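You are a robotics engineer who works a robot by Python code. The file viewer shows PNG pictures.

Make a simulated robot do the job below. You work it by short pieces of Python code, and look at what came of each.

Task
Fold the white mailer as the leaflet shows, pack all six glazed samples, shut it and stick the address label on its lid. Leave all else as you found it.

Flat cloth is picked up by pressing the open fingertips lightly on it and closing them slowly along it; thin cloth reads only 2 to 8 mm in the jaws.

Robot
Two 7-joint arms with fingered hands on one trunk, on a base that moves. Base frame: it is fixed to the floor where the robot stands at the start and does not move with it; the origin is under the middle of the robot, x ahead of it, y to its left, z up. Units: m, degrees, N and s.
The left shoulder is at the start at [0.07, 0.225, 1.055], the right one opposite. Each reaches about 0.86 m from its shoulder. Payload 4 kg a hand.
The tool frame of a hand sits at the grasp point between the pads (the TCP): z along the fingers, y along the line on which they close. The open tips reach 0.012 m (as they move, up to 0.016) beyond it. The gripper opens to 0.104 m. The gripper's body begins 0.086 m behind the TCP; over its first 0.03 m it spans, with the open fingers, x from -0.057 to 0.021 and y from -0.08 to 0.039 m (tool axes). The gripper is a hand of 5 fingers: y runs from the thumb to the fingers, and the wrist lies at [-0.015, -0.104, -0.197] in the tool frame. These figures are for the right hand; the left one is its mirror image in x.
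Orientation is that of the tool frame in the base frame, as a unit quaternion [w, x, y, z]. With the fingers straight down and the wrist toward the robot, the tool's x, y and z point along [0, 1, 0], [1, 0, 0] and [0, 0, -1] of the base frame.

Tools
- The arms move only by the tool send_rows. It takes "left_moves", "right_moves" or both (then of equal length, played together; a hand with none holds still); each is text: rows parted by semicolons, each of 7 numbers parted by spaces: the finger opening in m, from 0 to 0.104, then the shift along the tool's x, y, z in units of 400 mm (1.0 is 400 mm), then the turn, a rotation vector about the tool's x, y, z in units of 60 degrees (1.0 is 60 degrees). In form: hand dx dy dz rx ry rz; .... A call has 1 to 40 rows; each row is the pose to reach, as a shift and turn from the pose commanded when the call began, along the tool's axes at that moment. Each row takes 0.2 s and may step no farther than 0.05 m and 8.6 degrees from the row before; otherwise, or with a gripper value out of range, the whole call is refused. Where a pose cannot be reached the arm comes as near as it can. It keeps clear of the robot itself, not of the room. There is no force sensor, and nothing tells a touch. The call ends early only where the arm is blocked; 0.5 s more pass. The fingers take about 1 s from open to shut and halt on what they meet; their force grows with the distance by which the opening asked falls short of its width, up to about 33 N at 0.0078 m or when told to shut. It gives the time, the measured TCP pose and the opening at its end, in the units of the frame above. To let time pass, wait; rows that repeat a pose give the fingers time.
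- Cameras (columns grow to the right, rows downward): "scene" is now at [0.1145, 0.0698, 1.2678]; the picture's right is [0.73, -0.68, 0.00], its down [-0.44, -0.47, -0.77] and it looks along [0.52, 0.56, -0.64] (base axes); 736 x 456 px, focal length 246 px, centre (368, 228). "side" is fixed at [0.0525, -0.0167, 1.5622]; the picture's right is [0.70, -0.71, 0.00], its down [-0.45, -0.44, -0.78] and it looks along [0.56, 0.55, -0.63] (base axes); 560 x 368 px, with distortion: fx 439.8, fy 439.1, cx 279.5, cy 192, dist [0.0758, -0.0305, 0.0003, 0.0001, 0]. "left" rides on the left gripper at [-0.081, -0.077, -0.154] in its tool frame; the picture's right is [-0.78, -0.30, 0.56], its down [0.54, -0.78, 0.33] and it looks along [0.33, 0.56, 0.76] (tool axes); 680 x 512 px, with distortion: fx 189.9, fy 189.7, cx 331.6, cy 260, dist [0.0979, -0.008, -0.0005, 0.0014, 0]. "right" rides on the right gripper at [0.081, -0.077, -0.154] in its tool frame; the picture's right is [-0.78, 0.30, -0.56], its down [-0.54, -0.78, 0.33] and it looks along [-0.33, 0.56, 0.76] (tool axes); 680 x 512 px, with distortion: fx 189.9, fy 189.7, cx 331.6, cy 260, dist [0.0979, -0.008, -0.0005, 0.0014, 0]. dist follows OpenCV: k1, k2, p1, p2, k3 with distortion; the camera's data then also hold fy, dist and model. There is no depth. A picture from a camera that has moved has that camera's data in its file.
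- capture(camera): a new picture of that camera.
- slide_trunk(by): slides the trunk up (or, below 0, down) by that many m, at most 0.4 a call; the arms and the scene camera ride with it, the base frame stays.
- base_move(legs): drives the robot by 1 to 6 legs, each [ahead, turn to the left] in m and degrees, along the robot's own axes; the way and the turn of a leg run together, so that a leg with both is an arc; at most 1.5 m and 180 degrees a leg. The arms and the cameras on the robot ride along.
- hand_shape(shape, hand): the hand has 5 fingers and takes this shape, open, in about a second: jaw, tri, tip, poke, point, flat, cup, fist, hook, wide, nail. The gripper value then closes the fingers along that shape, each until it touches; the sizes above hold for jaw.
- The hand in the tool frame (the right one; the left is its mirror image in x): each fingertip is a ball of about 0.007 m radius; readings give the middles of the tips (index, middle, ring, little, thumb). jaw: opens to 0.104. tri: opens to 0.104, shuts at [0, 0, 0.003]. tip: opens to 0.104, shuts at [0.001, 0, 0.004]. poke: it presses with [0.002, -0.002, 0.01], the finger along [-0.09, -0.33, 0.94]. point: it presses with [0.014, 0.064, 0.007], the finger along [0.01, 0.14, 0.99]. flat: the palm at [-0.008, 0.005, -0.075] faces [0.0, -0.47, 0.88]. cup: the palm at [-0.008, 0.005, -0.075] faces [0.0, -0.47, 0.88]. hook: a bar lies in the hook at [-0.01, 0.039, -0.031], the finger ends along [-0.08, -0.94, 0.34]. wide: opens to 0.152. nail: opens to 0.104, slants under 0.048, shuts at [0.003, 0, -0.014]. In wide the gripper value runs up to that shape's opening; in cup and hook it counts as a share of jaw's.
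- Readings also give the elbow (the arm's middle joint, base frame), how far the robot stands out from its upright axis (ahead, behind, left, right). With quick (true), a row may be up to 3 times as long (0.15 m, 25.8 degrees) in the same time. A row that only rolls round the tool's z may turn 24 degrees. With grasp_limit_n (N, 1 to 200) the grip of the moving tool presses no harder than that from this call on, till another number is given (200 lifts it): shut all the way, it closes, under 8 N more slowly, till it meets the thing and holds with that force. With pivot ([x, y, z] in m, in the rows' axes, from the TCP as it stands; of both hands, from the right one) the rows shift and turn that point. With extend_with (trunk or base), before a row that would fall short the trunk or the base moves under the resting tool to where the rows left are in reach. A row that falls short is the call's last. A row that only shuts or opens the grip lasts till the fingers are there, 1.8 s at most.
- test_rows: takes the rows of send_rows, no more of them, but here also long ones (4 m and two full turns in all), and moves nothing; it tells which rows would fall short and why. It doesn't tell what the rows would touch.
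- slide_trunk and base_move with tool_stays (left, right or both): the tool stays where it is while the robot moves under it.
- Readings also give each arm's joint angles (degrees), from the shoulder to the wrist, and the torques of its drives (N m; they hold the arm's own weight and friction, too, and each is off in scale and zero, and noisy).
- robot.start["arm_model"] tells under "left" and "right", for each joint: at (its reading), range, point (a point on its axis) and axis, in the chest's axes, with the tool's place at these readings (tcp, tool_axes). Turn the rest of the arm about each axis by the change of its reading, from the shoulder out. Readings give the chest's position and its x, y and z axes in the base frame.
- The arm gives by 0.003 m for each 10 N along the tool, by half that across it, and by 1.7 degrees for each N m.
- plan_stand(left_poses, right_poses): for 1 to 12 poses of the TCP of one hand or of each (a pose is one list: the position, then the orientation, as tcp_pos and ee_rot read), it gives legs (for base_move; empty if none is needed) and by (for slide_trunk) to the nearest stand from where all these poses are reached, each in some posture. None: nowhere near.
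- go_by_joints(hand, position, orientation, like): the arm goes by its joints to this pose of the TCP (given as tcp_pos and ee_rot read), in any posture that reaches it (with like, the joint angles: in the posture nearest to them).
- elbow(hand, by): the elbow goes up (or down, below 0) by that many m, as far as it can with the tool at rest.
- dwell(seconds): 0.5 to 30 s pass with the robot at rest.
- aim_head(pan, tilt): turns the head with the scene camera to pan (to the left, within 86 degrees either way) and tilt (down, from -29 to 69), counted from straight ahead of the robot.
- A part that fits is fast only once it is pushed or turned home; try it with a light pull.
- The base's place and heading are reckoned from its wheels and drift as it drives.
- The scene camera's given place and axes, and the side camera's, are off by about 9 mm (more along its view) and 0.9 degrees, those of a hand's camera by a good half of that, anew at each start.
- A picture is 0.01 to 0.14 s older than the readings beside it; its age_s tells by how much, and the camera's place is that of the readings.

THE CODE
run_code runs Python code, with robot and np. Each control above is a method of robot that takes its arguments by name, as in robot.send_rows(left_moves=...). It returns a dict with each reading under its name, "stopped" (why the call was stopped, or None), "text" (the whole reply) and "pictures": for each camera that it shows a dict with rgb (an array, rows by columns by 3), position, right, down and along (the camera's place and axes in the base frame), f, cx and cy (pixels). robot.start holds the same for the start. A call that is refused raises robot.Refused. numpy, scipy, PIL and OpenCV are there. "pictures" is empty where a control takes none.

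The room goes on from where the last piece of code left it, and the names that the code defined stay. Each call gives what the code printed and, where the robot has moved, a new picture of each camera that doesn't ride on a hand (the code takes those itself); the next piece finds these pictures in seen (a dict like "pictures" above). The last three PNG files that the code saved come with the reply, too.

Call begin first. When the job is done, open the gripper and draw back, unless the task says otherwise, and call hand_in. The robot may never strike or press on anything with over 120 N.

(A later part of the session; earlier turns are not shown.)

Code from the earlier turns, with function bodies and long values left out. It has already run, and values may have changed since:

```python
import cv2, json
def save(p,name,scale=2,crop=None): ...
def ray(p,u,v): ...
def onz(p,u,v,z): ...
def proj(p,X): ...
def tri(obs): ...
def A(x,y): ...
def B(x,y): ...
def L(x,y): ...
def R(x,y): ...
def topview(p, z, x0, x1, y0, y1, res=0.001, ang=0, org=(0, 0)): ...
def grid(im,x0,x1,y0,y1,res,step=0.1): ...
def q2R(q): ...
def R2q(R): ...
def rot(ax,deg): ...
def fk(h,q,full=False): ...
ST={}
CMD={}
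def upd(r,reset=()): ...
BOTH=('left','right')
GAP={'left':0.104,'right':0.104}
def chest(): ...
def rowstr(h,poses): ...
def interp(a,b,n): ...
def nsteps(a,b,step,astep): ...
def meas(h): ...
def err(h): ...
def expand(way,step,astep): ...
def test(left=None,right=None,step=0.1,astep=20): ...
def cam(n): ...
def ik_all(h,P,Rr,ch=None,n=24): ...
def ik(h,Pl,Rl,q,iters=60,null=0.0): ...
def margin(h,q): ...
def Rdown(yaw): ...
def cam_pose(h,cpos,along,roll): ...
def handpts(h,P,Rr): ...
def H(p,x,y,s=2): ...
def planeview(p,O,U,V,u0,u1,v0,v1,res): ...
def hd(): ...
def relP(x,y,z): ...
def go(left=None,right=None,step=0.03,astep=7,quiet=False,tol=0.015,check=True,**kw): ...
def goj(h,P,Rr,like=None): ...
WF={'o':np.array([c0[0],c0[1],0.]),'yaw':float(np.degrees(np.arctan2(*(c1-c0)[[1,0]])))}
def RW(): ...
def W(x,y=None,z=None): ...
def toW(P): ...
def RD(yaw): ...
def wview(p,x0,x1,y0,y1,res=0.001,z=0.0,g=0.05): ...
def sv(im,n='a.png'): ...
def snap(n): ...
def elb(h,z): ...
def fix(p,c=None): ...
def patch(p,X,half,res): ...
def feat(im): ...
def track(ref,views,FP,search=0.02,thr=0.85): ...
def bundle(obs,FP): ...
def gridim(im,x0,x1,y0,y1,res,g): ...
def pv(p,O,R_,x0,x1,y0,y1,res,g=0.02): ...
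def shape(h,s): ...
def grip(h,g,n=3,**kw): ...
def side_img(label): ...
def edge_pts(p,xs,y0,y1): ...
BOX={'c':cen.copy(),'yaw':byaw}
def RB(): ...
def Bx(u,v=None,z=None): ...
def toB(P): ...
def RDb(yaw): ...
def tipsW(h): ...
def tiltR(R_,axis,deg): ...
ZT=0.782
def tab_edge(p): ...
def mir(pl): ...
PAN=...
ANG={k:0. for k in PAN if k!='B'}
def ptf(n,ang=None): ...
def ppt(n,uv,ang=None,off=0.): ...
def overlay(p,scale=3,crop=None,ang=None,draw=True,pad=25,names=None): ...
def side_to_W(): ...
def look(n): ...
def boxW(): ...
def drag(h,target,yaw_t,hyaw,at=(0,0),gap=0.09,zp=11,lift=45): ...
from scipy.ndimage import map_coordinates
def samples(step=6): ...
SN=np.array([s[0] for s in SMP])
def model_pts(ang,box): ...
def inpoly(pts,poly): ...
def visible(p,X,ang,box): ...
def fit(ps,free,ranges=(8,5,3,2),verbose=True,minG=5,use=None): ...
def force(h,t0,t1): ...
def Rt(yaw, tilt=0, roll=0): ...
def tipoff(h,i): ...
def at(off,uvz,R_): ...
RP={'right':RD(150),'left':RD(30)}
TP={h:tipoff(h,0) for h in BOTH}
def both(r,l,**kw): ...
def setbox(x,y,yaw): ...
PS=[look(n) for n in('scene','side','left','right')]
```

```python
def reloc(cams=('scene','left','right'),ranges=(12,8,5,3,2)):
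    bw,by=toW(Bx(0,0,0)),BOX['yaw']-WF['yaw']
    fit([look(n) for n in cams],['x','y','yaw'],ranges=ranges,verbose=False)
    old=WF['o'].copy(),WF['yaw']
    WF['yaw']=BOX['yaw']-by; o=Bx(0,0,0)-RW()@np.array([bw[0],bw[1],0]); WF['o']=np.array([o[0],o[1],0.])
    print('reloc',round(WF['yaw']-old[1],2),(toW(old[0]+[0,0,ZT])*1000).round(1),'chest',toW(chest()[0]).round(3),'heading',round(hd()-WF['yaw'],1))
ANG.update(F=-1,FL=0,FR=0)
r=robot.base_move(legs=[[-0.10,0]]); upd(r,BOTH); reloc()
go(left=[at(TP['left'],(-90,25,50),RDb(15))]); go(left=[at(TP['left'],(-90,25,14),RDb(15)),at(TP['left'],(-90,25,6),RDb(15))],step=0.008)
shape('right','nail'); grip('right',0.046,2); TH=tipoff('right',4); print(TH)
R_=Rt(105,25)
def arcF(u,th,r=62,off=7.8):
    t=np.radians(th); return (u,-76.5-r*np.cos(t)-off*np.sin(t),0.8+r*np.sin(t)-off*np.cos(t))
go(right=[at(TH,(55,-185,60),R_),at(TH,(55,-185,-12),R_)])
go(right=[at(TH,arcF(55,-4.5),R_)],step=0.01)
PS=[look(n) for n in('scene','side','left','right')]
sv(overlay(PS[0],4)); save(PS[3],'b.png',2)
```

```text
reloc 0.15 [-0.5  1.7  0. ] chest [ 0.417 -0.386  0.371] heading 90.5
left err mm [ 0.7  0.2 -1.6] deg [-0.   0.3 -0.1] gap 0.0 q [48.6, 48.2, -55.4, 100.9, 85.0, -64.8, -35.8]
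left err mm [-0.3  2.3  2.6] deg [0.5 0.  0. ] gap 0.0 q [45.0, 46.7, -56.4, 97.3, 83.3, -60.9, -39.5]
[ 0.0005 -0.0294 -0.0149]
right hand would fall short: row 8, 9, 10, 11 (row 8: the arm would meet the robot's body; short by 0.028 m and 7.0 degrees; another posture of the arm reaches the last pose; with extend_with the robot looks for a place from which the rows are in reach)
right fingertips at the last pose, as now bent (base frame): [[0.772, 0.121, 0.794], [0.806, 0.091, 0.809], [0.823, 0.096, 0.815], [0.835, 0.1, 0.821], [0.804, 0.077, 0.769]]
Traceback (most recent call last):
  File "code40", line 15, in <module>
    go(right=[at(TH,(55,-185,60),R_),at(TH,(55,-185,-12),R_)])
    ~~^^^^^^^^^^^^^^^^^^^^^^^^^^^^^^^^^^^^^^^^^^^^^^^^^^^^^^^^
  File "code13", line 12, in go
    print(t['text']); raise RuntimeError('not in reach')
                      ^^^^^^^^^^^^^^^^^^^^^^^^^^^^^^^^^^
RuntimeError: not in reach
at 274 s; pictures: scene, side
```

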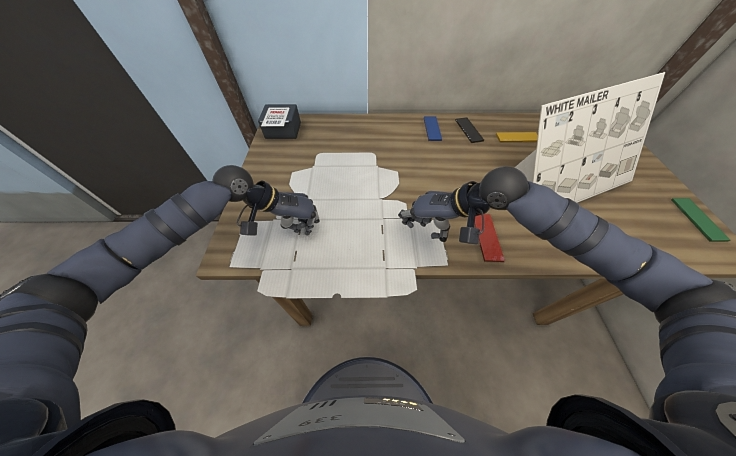

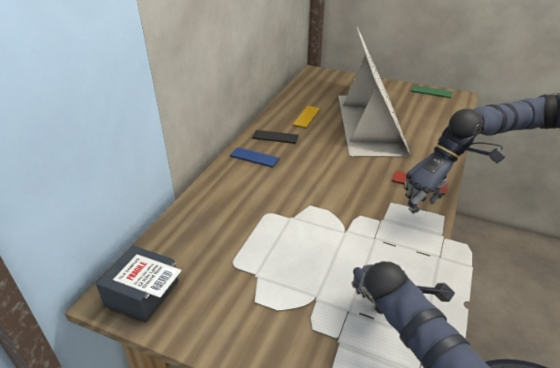

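```python
go(left=[at(TP['left'],(-90,25,60),RDb(15))],quiet=True)
r=robot.base_move(legs=[[-0.08,0]]); upd(r,BOTH); reloc()
R_=Rt(112,25)
go(right=[at(TH,(55,-185,70),R_),at(TH,(55,-185,-12),R_)])
go(left=[at(TP['left'],(-90,25,50),RDb(15))]); go(left=[at(TP['left'],(-90,25,14),RDb(15)),at(TP['left'],(-90,25,6.5),RDb(15))],step=0.008)
go(right=[at(TH,arcF(45,-4.5,63),R_)],step=0.01)
PS=[look(n) for n in('scene','side','left','right')]
sv(overlay(PS[0],4)); save(PS[3],'b.png',2)
```

```text
reloc 0.07 [-0.6  0.2  0. ] chest [ 0.416 -0.461  0.37 ] heading 90.3
right err mm [ 1.4 -3.1  1.2] deg [0.  0.1 0.5] gap 0.0456 q [9.1, 24.1, -64.1, 122.4, -28.4, -61.9, 54.3]
left err mm [ 2.1 -3.7  1.7] deg [-0.1 -0.2 -0.1] gap 0.0 q [55.6, 38.0, -55.5, 80.8, 87.6, -69.1, -45.5]
left err mm [ 2.7 -1.7  3.9] deg [ 0.3  0.1 -0.1] gap 0.0 q [52.0, 36.6, -55.9, 77.6, 86.3, -65.4, -49.4]
right err mm [ 0.9 -1.8  1.9] deg [ 0.  0. -0.] gap 0.0456 q [15.0, 21.0, -62.2, 115.8, -23.0, -60.2, 53.3]
scene crop (213, 113, 467, 291) scale 4
at 283 s; pictures: scene, side, a.png, b.png
```

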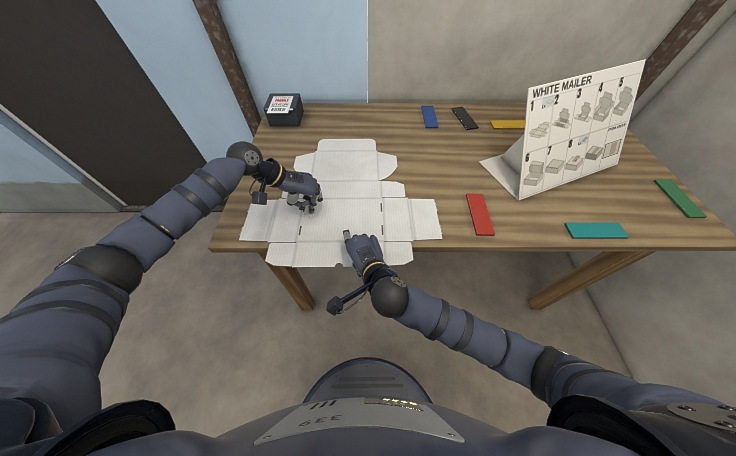

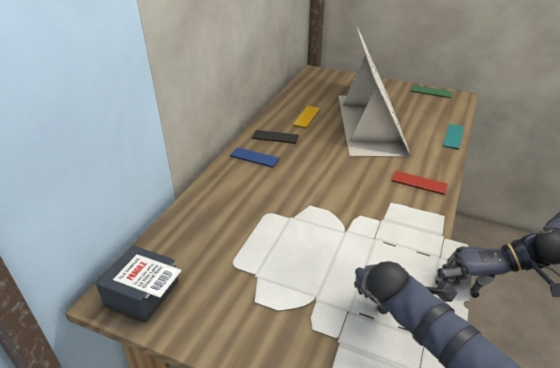

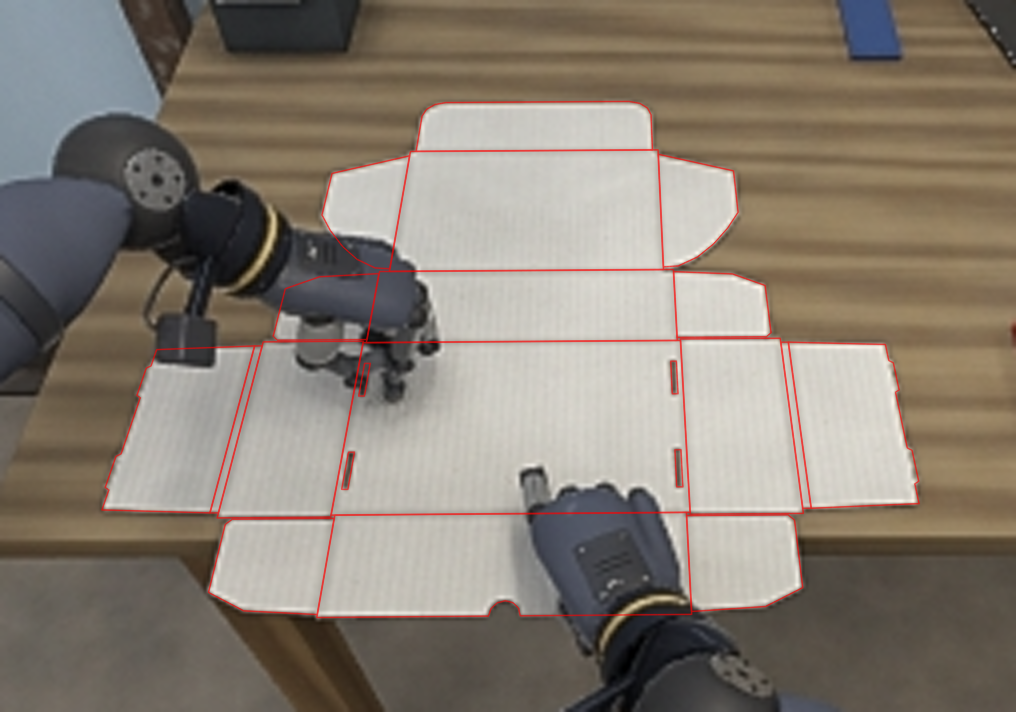

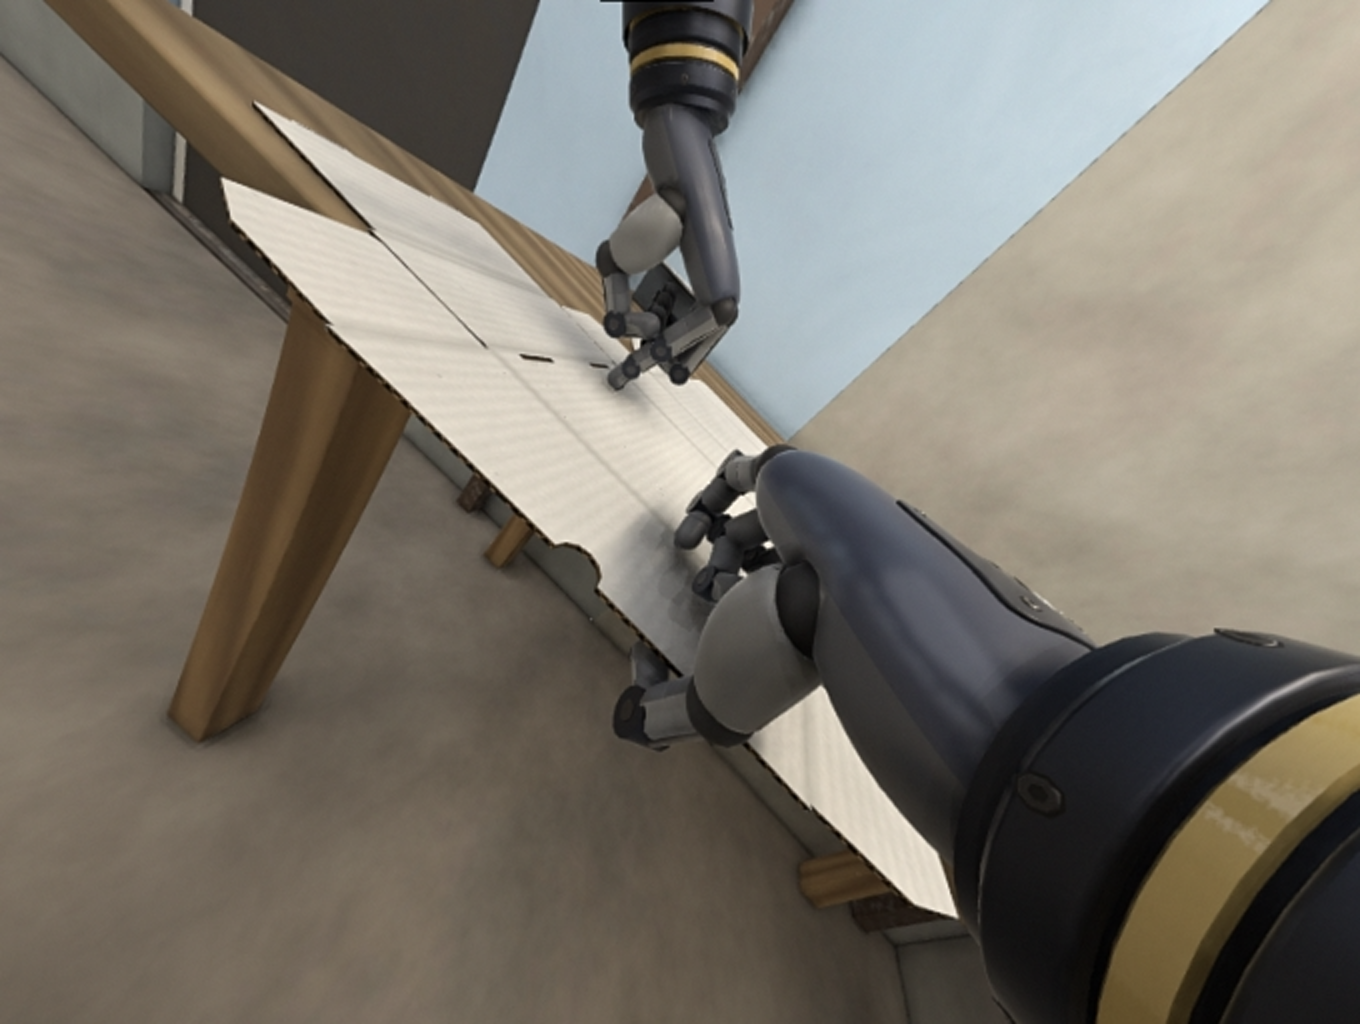

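```python
def sync(*hs):
    upd(robot.dwell(seconds=0.6),hs)
CMD['left'][0]=CMD['left'][0]+np.array([0.0021,-0.0033,0.0014])
sync('right')
go(right=[at(TH,arcF(45,-3,60),R_)]+[at(TH,arcF(45,t,60),R_) for t in range(5,46,8)],step=0.01)
ANG['F']=45
PS=[look(n) for n in('scene','side','left','right')]
fit(PS,['x','y','yaw','F','FL','FR'])
sv(overlay(PS[0],4)); save(PS[3],'b.png',2)
```

```text
right err mm [ 2.  -1.4 -2.3] deg [ 0.2  0.1 -0.1] gap 0.0466 q [20.2, 20.3, -60.5, 120.1, -16.2, -66.6, 49.3]
fit n 1812 med 0.33 (array([0.351 , 0.0996]), np.float64(1.86)) {'F': 42.7, 'FL': 3.6, 'FR': -4.9}
scene crop (214, 111, 467, 273) scale 4
at 286 s; pictures: scene, side, a.png, b.png
```

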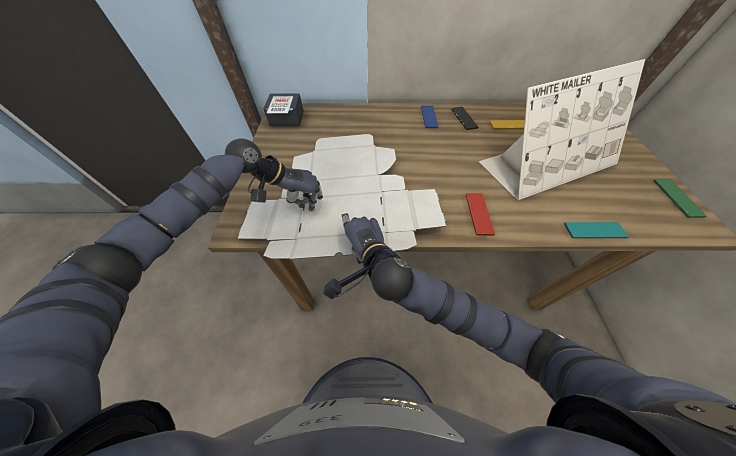

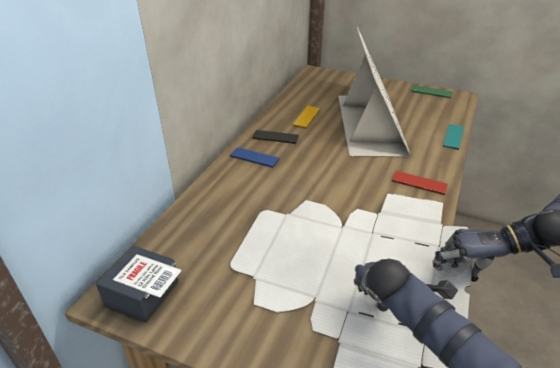

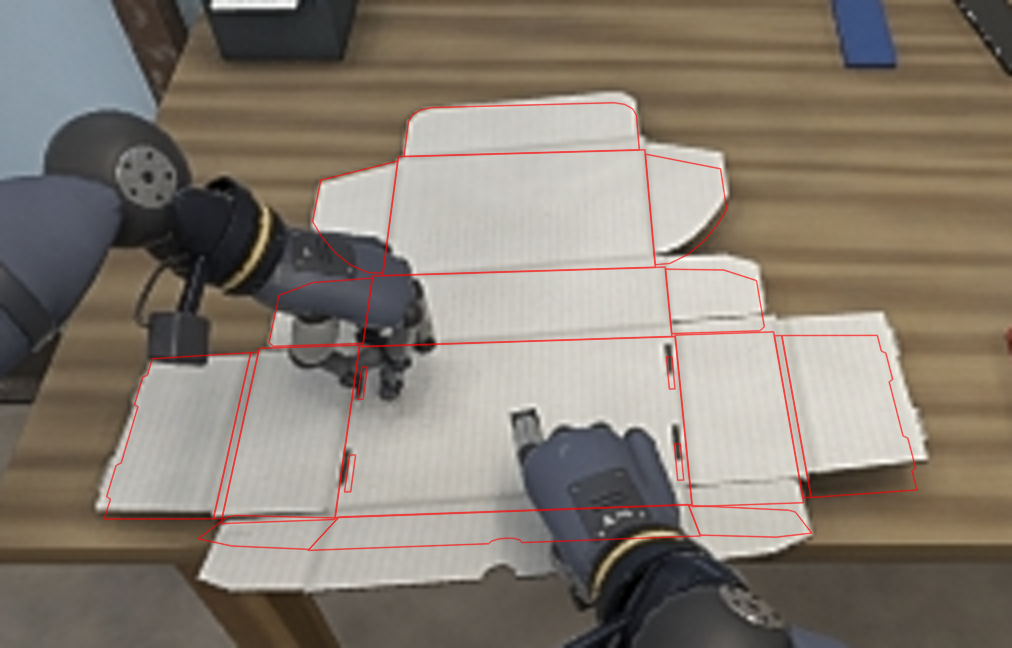

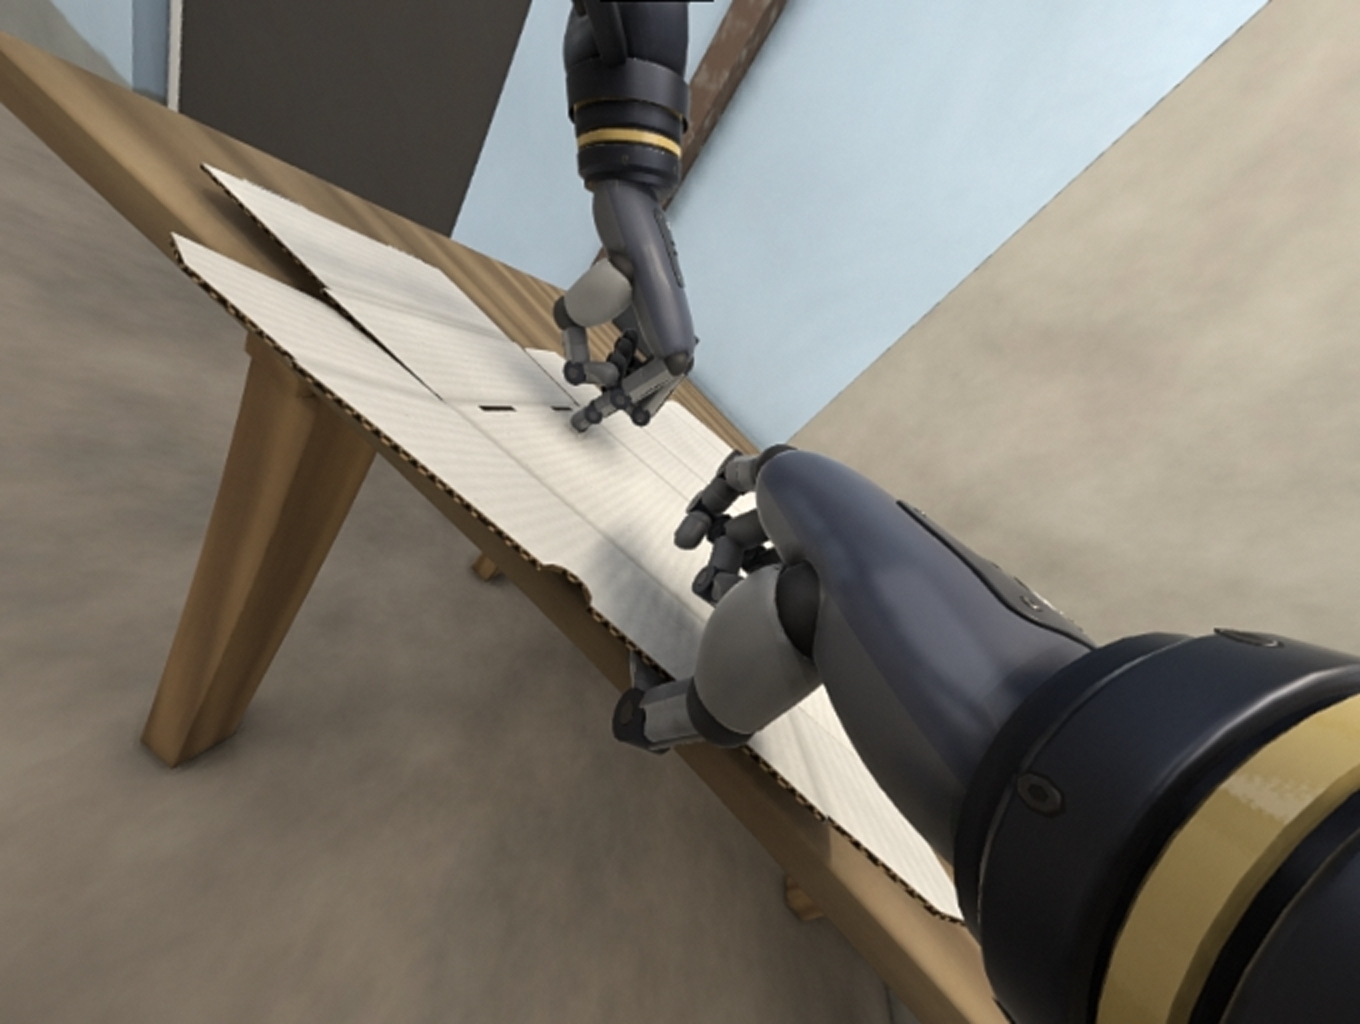

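```python
print(toB(tipsW('left'))[0],ST['left_fingertips'][0],err('left'),toB(tipsW('right'))[4],ST['right_fingertips'][4])
tl,tr=ST['left_joint torques'],ST['right_joint torques']
go(right=[at(TH,arcF(45,t,60),R_) for t in range(37,-8,-7)],step=0.01)
print(toB(tipsW('left'))[0],ST['left_fingertips'][0],err('left'),force('left',ST['left_joint torques'],tl))
ANG.update(F=0,FL=0,FR=0)
PS=[look(n) for n in('scene','side','left','right')]
fit(PS,['x','y','yaw','F']);fit(PS,['x','y','yaw','F','FL','FR'])
sv(overlay(PS[0],4))
```

```text
[-91.5986  20.0855  16.3648] [-0.0018, -0.0018, 0.0027] (array([0.0001, 0.0037, 0.0086]), array([0.8199, 0.1032, 0.0498])) [  40.2576 -137.412    32.7849] [0.0004, -0.0326, -0.0137]
right err mm [ 2.5 -0.7 -1.2] deg [ 0.1  0.2 -0.1] gap 0.0462 q [15.9, 21.7, -60.8, 114.5, -21.0, -58.4, 52.8]
[-88.902   17.3736   8.0952] [-0.0027, 0.0016, 0.004] (array([0.0004, 0.001 , 0.0016]), array([ 0.3586, -0.0509, -0.0527])) [0.4 3.2 8. ]
fit n 2729 med 0.27 (array([0.3506, 0.0994]), np.float64(2.47)) {'F': -0.1}
fit n 2727 med 0.27 (array([0.3507, 0.0994]), np.float64(2.5)) {'F': -0.2, 'FL': 0.3, 'FR': -0.1}
scene crop (214, 111, 467, 290) scale 4
at 288 s; pictures: scene, side, a.png
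```

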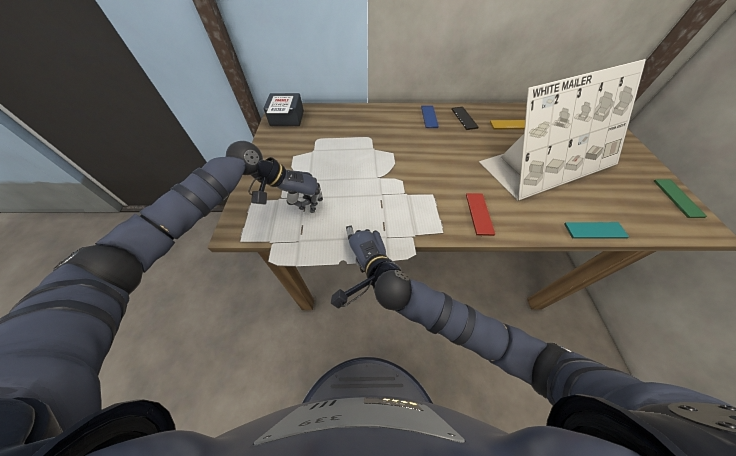

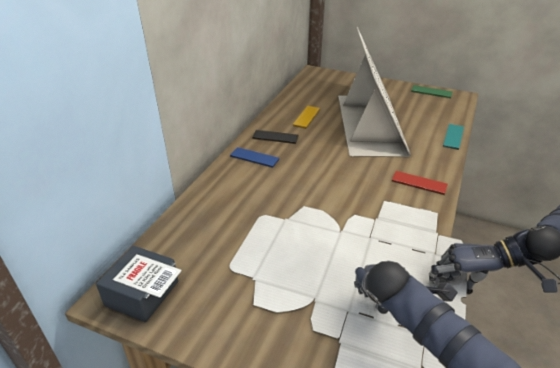

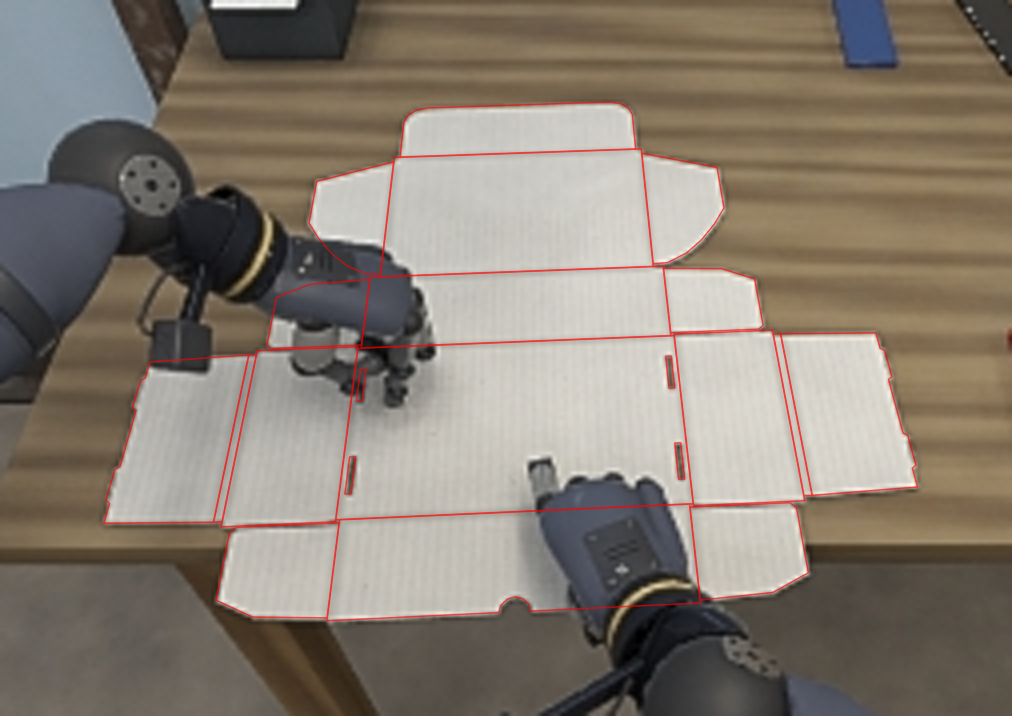

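```python
ANG.update(F=0,FL=0,FR=0)
go(right=[at(TH,(50,-170,-13),R_)],quiet=True)
go(left=[at(TP['left'],(-90,20,30),RDb(15)),at(TP['left'],(-20,0,30),RDb(10))],quiet=True); sync('left','right')
go(left=[at(TP['left'],(-20,0,14),RDb(10))],step=0.008,quiet=True); tl0=ST['left_joint torques']
go(left=[at(TP['left'],(-20,0,2.5),RDb(10))],step=0.004); print(force('left',tl0,ST['left_joint torques']),toB(tipsW('left'))[0])
R_=Rt(105,25)
go(right=[at(TH,(60,-170,-12),R_),at(TH,arcF(60,-4,62),R_)],step=0.01); tr0=ST['right_joint torques']
for t in (4,10,16,24,32):
    go(right=[at(TH,arcF(60,t,62),R_)],step=0.005,quiet=True)
    print(t,'L',toB(tipsW('left'))[0].round(1),force('left',tl0,ST['left_joint torques']),'R',force('right',tr0,ST['right_joint torques']),(RB().T@err('right')[0]*1000).round(1),ST['right_fingertips'][4])
ANG['F']=30
PS=[look(n) for n in('scene','side','left','right')]
fit(PS,['x','y','yaw','F'])
sv(overlay(PS[0],4)); save(PS[3],'b.png',2)
```

```text
left err mm [3.4 1.3 6.1] deg [ 0.7 -0.1 -0.2] gap 0.0 q [52.7, 30.4, -59.6, 80.5, 81.3, -63.4, -42.2]
[ 0.4  0.9 11.9] [-19.0564  -1.5604   9.1474]
right err mm [ 1.4 -0.5 -1. ] deg [0.1 0.1 0.3] gap 0.0464 q [13.8, 22.5, -59.1, 115.9, -23.8, -60.6, 54.7]
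4 L [-20.8  -3.1   9.6] [-0.6  0.2 13.1] R [-1.  -0.7 -1.1] [ 3.1 -1.  -2.5] [0.0011, -0.0307, -0.0148]
10 L [-20.5  -1.9   9.3] [-1.3 -0.2 13.4] R [ 0.  -3.  -3.8] [ 1.8 -1.6 -2.9] [0.0011, -0.0307, -0.0148]
16 L [-19.7  -1.1   7.8] [-1.9 -0.5 13.9] R [ 1.5 -3.4 -3.2] [ 2.2 -0.7 -2. ] [0.0013, -0.0317, -0.0146]
24 L [-18.    0.3   9.6] [-2.8  0.1 16.1] R [-0.2 -1.4 -6.3] [ 1.3 -1.2 -3. ] [0.0002, -0.0311, -0.0134]
32 L [-17.3   0.1   8.5] [-2.9  0.6 16.5] R [ 3.1 -6.7 -5.2] [ 2.1 -0.6 -2.1] [0.0007, -0.0297, -0.015]
fit n 2637 med 0.26 (array([0.3529, 0.1016]), np.float64(3.15)) {'F': 27.6}
scene crop (215, 110, 468, 280) scale 4
at 299 s; pictures: scene, side, a.png, b.png
```

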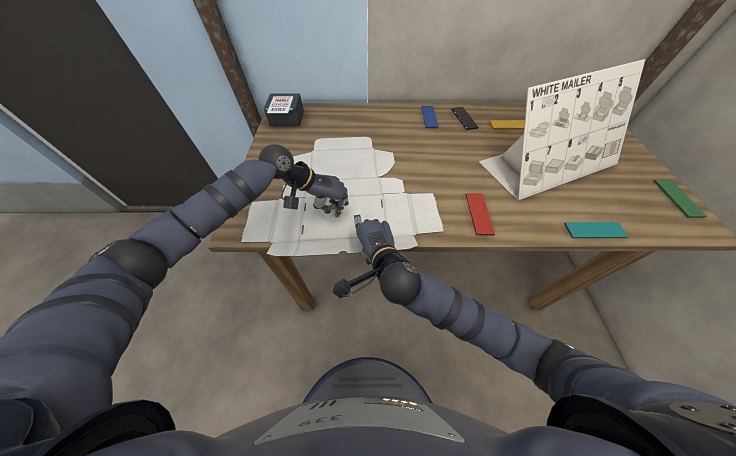

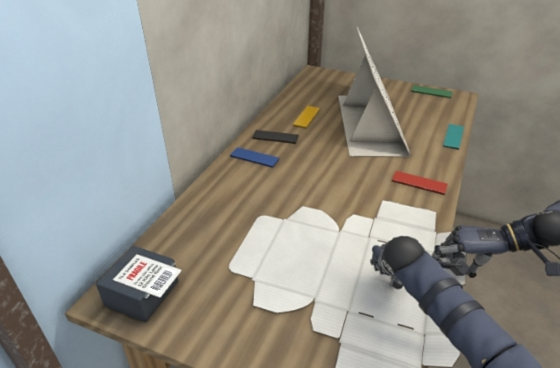

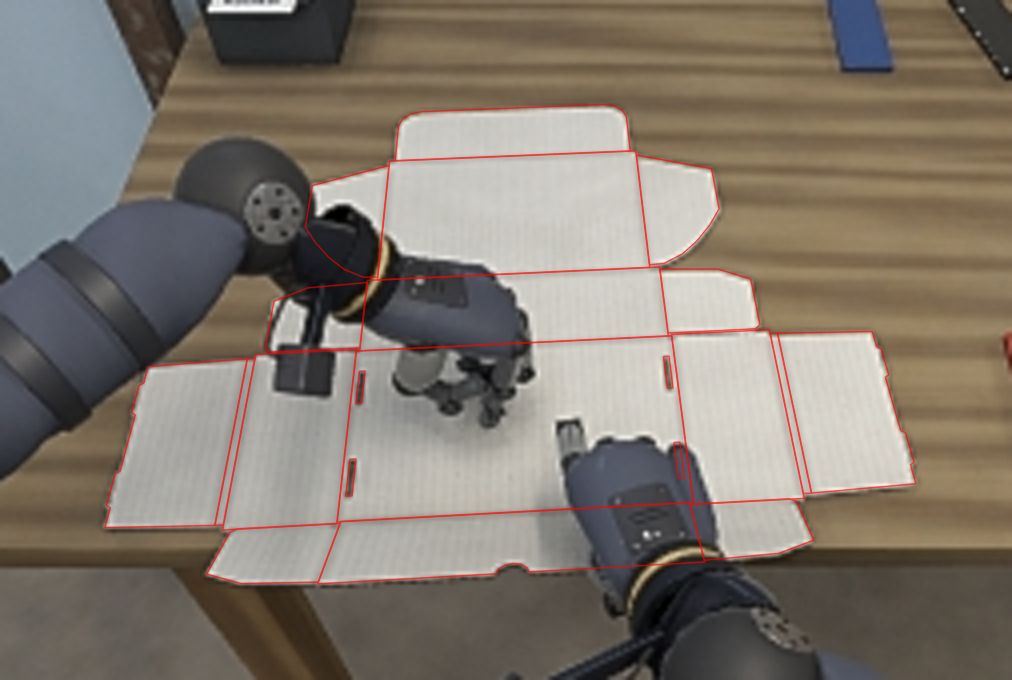

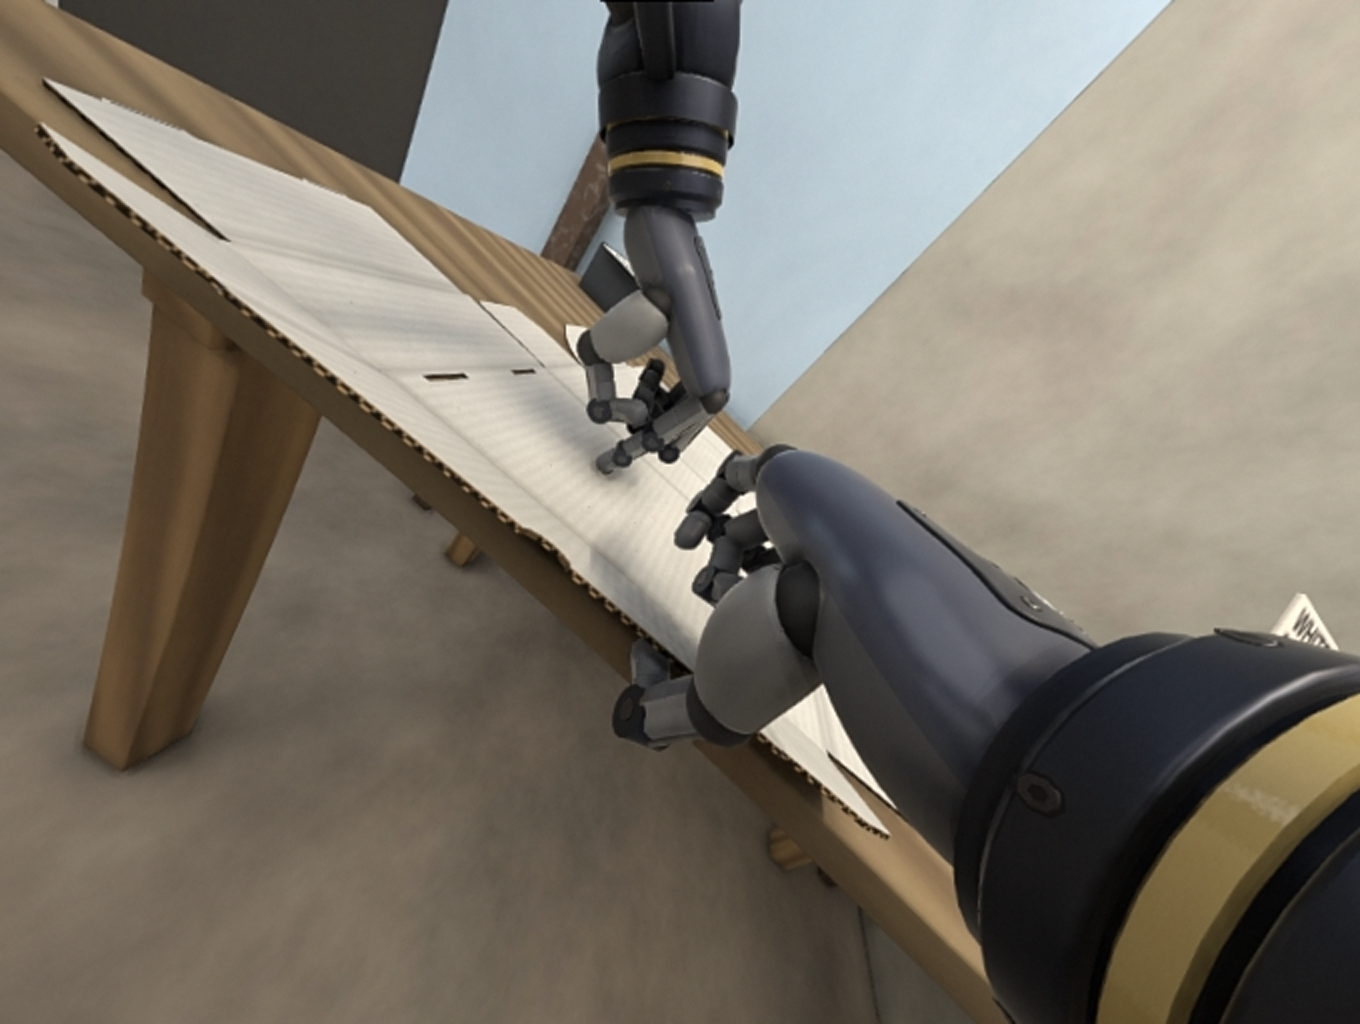

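```python
go(left=[(CMD['left'][0]-[0,0,0.003],None)],step=0.003,quiet=True)
def report(t): print(t,'L',toB(tipsW('left'))[0].round(1),force('left',tl0,ST['left_joint torques']),'R',force('right',tr0,ST['right_joint torques']),(RB().T@err('right')[0]*1000).round(1),ST['right_fingertips'][4])
for t in (42,54,66,78,88,97):
    go(right=[at(TH,arcF(60,t,61),R_)],step=0.005,quiet=True); report(t)
ANG['F']=92
PS=[look(n) for n in('scene','side','left','right')]
fit(PS,['x','y','yaw','F'])
sv(overlay(PS[0],4))
go(right=[at(TH,arcF(60,t,61),R_) for t in (85,75,65,55,45,35,25)],step=0.008,quiet=True)
PS=[look(n) for n in('scene','side','left','right')]
def scan(ps,k,vals,use=None):
    sc=[]
    gs=[]
    for p in ps:
        g=cv2.GaussianBlur(p['rgb'][...,2].astype(np.float32),(0,0),1.0); gs.append((cv2.Sobel(g,cv2.CV_32F,1,0)/8,cv2.Sobel(g,cv2.CV_32F,0,1)/8))
    def desc(n): return [n]+[d for c in PAN if PAN[c][0]==n for d in desc(c)]
    m=np.isin(SN,use or desc(k)); box=[BOX['c'][0],BOX['c'][1],BOX['yaw']]
    for v in vals:
        ang=dict(ANG); ang[k]=v; X,T=model_pts(ang,box); s=0
        for p,(gx,gy) in zip(ps,gs):
            vis=visible(p,X,ang,box)&m; uv=proj(p,X[vis]); d=proj(p,X[vis]+T[vis]*0.001)-uv; d/=np.linalg.norm(d,axis=1)[:,None]+1e-9
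            a=map_coordinates(gx,uv.T[::-1],order=1); b=map_coordinates(gy,uv.T[::-1],order=1)
            s+=np.minimum(np.abs(-d[:,1]*a+d[:,0]*b),15).sum()-np.minimum(np.abs(d[:,0]*a+d[:,1]*b),15).sum()
        sc.append(s)
    ANG[k]=float(vals[int(np.argmax(sc))]); return ANG[k]
print(scan(PS,'F',np.arange(20,100,1.5))); fit(PS,['x','y','yaw','F','FL','FR'],ranges=(4,3,2))
sv(overlay(PS[0],4),'b.png'); sv(overlay(PS[2],2,crop=(0,0,680,512)),'c.png')
```

```text
42 L [-20.1  -1.    9. ] [ 2.2  4.7 19.8] R [ -1.1 -10.4  -4. ] [ 0.3 -2.5 -1.4] [0.002, -0.0306, -0.0136]
54 L [-19.7  -1.5   8.6] [ 3.8  4.5 17.3] R [-1.8 -8.9 -5.5] [ 0.9 -0.9 -2.1] [0.0015, -0.0315, -0.015]
66 L [-30.8  -6.1   9.2] [ 0.   2.9 12.3] R [  1.9 -10.2  -5. ] [ 0.7 -2.1 -2.2] [-0.0002, -0.03, -0.0154]
78 L [-30.   -5.5   8.5] [-0.5  3.6 11.7] R [  4.9 -14.7  -3. ] [ 1.3 -1.  -0.5] [0.0015, -0.031, -0.0145]
88 L [-29.   -5.5   9.4] [-2.   3.3 13.4] R [  3.6 -16.5  -1.5] [ 1.7 -3.1  0.4] [0.0015, -0.031, -0.0145]
97 L [-29.3  -5.1  10.2] [-1.5  3.5 13.4] R [  4.4 -16.2  -0.7] [ 2.4 -2.1 -0.6] [0.0015, -0.031, -0.0145]
fit n 2167 med 0.28 (array([0.3533, 0.1061]), np.float64(5.77)) {'F': 88.6}
scene crop (216, 109, 468, 269) scale 4
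44.0
fit n 2437 med 0.27 (array([0.3535, 0.1079]), np.float64(5.98)) {'F': 43.7, 'FL': 0.4, 'FR': -0.8}
scene crop (217, 109, 468, 273) scale 4
left crop (0, 0, 680, 512) scale 2
at 309 s; pictures: scene, side, a.png, b.png, c.png
```

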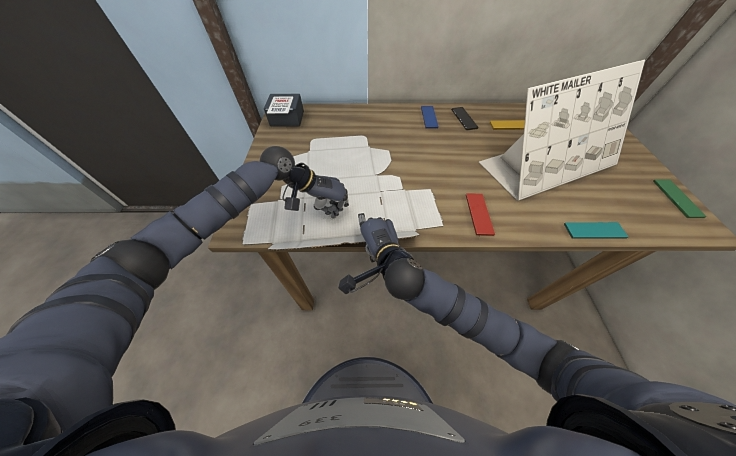

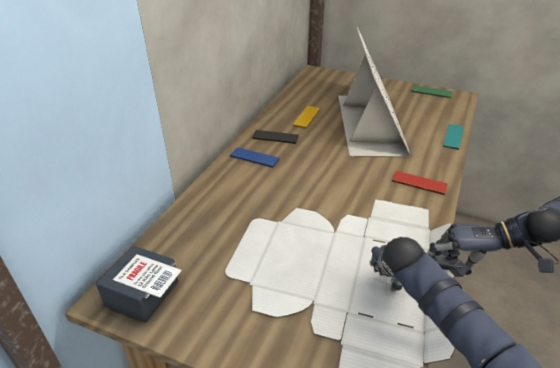

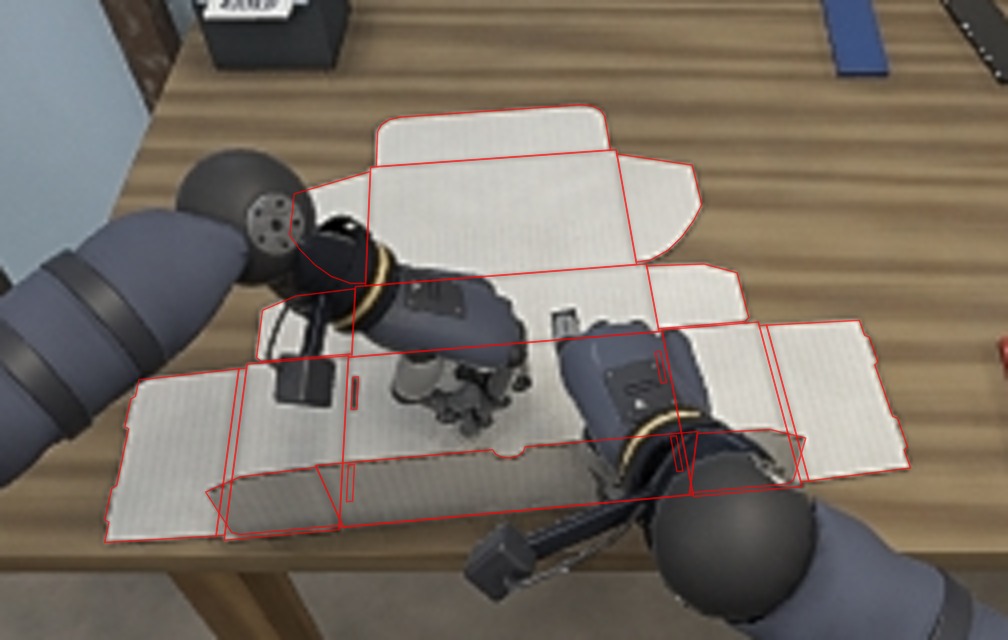

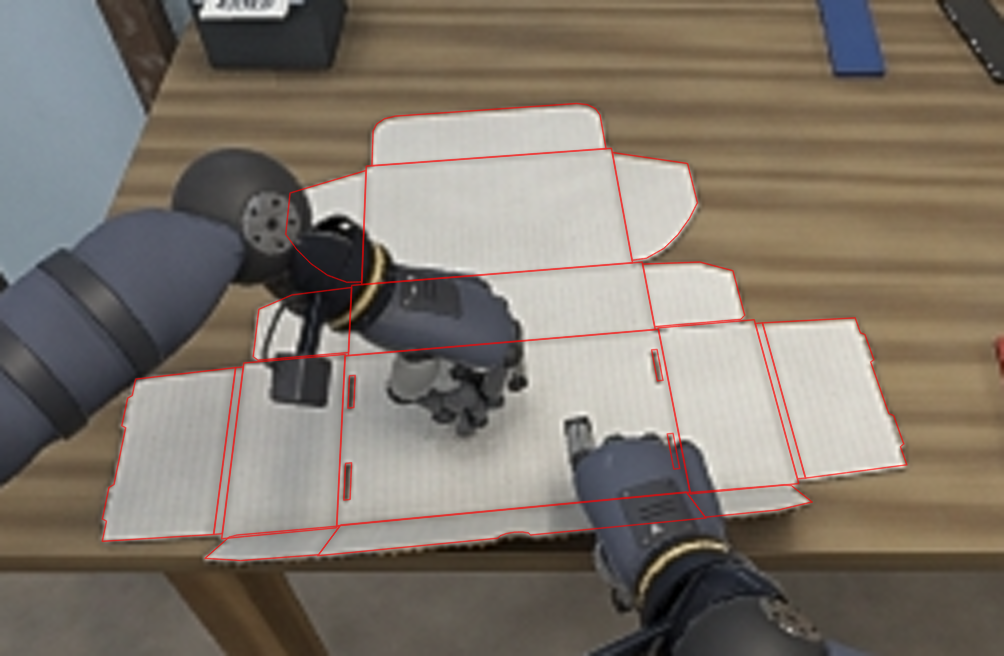

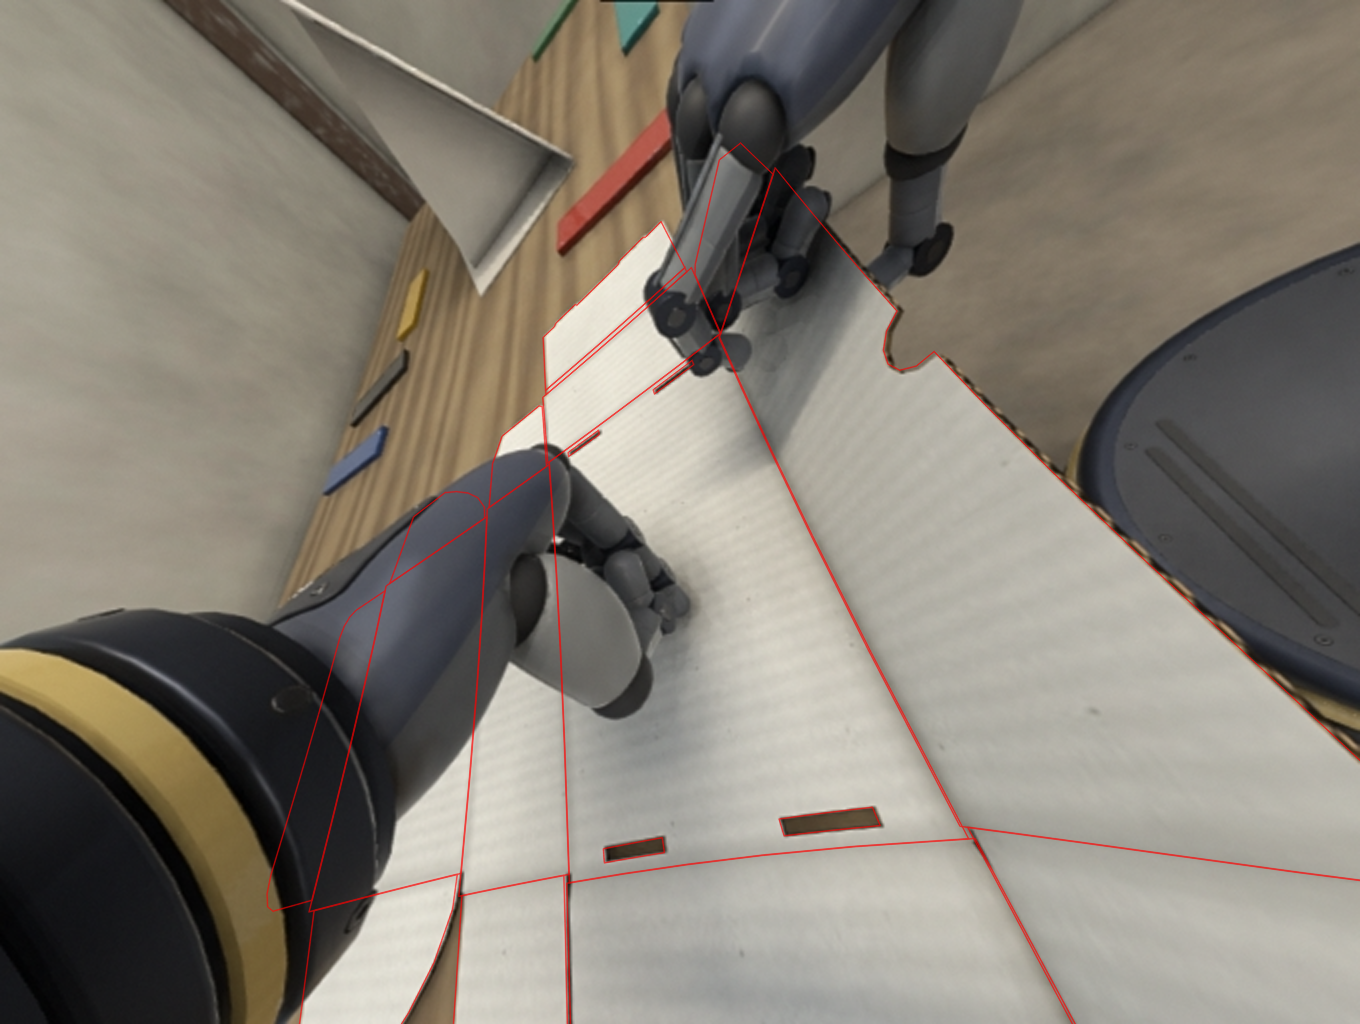

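```python
print(toB(tipsW('right')).round(1))
tp=toB(tipsW('right'))[4]
go(right=[at(TH,tp+[0,-5,18],R_),at(TH,tp+[0,-25,55],R_),at(TH,tp+[0,-50,80],R_)],step=0.008,quiet=True)
PS=[look(n) for n in('scene','side','left','right')]
print(scan(PS,'F',np.arange(20,100,1.5))); fit(PS,['x','y','yaw','F','FL','FR'],ranges=(4,3,2))
upd(robot.dwell(seconds=10))
PS=[look(n) for n in('scene','side','left','right')]
fit(PS,['x','y','yaw','F','FL','FR'],ranges=(4,3,2))
sv(overlay(PS[0],4),'b.png')
```

```text
[[  48.5  -86.    43.5]
 [  67.6 -128.1   59.8]
 [  84.2 -130.5   65.3]
 [  97.4 -131.9   70.6]
 [  59.8 -140.2   17.9]]
45.5
fit n 2648 med 0.25 (array([0.3535, 0.108 ]), np.float64(5.91)) {'F': 44.7, 'FL': 0.4, 'FR': -0.2}
fit n 2672 med 0.25 (array([0.3537, 0.1081]), np.float64(5.93)) {'F': 44.7, 'FL': 0.5, 'FR': -0.3}
scene crop (217, 109, 468, 273) scale 4
at 322 s; pictures: scene, side, b.png
```

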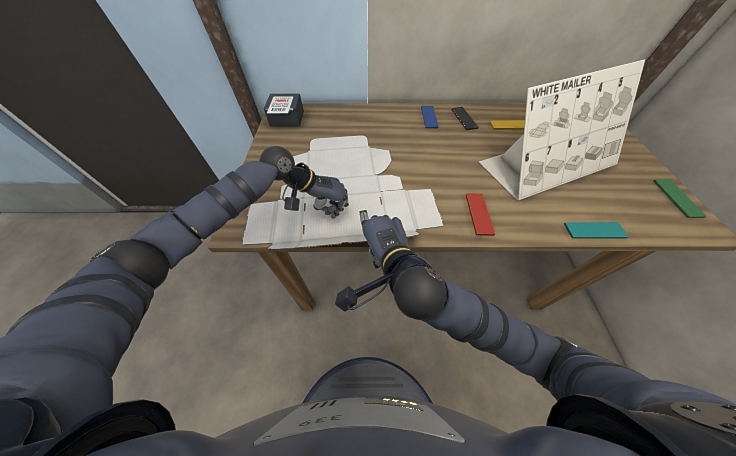

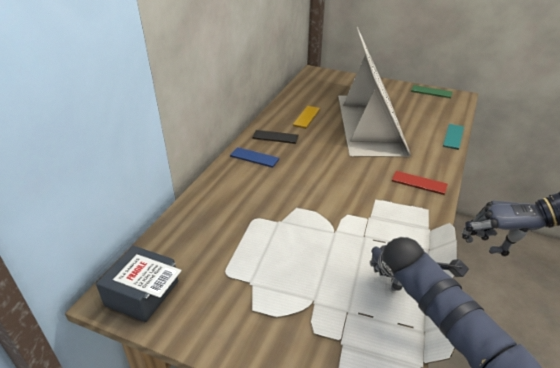

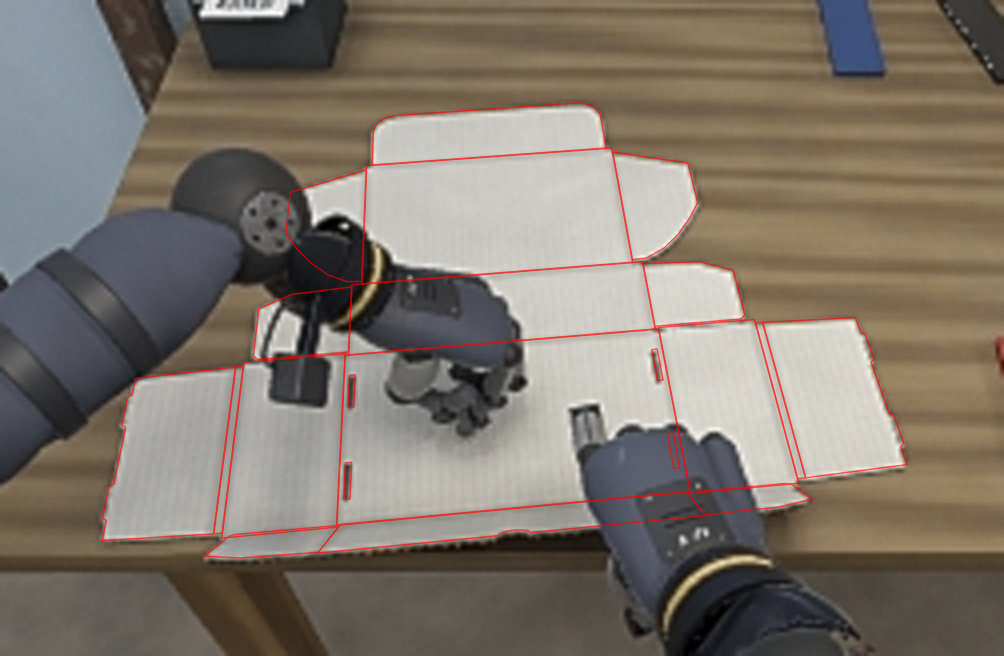

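```python
R_=Rt(105,25)
go(right=[at(TH,arcF(55,50,95,22),R_),at(TH,arcF(55,45,64,12),R_)],step=0.01,quiet=True); tr0=ST['right_joint torques']
for t in (55,70,85,98):
    go(right=[at(TH,arcF(55,t,63),R_)],step=0.005,quiet=True); report(t)
ANG['F']=93
PS=[look(n) for n in('scene','side','left','right')]
fit(PS,['x','y','yaw','F'])
tp=toB(tipsW('right'))[4]
go(right=[at(TH,tp+[0,-20,4],R_),at(TH,tp+[0,-45,25],R_),at(TH,tp+[0,-80,45],R_)],step=0.006,quiet=True)
PS=[look(n) for n in('scene','side','left','right')]
print(scan(PS,'F',np.arange(20,100,1.5))); fit(PS,['x','y','yaw','F','FL','FR'],ranges=(4,3,2))
sv(overlay(PS[0],4),'b.png')
```

```text
55 L [-30.6 -10.8   8.9] [-1.8  2.6 13.7] R [ 0.5 -3.9 -0.3] [ 0.9 -1.9 -2. ] [0.0015, -0.031, -0.0145]
70 L [-30.3 -10.7   8.8] [-1.3  2.8 13.7] R [ 3.9 -8.7 -1.2] [ 2.   0.2 -1.3] [0.0019, -0.0316, -0.0154]
85 L [-30.2 -10.4   8.8] [-0.7  3.5 13. ] R [-0.6 -6.7 -5.3] [ 1.8 -1.4 -1.5] [0.0014, -0.0314, -0.0146]
98 L [-30.2 -10.6   8.9] [-0.2  3.9 13.1] R [-0.8 -9.  -4.6] [ 1.9 -1.7 -0.8] [0.0014, -0.0314, -0.0146]
fit n 2174 med 0.27 (array([0.353 , 0.1069]), np.float64(5.98)) {'F': 98.9}
63.5
fit n 2490 med 0.26 (array([0.3533, 0.108 ]), np.float64(5.9)) {'F': 62.8, 'FL': -0.2, 'FR': -0.2}
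scene crop (216, 109, 468, 268) scale 4
at 334 s; pictures: scene, side, b.png
```

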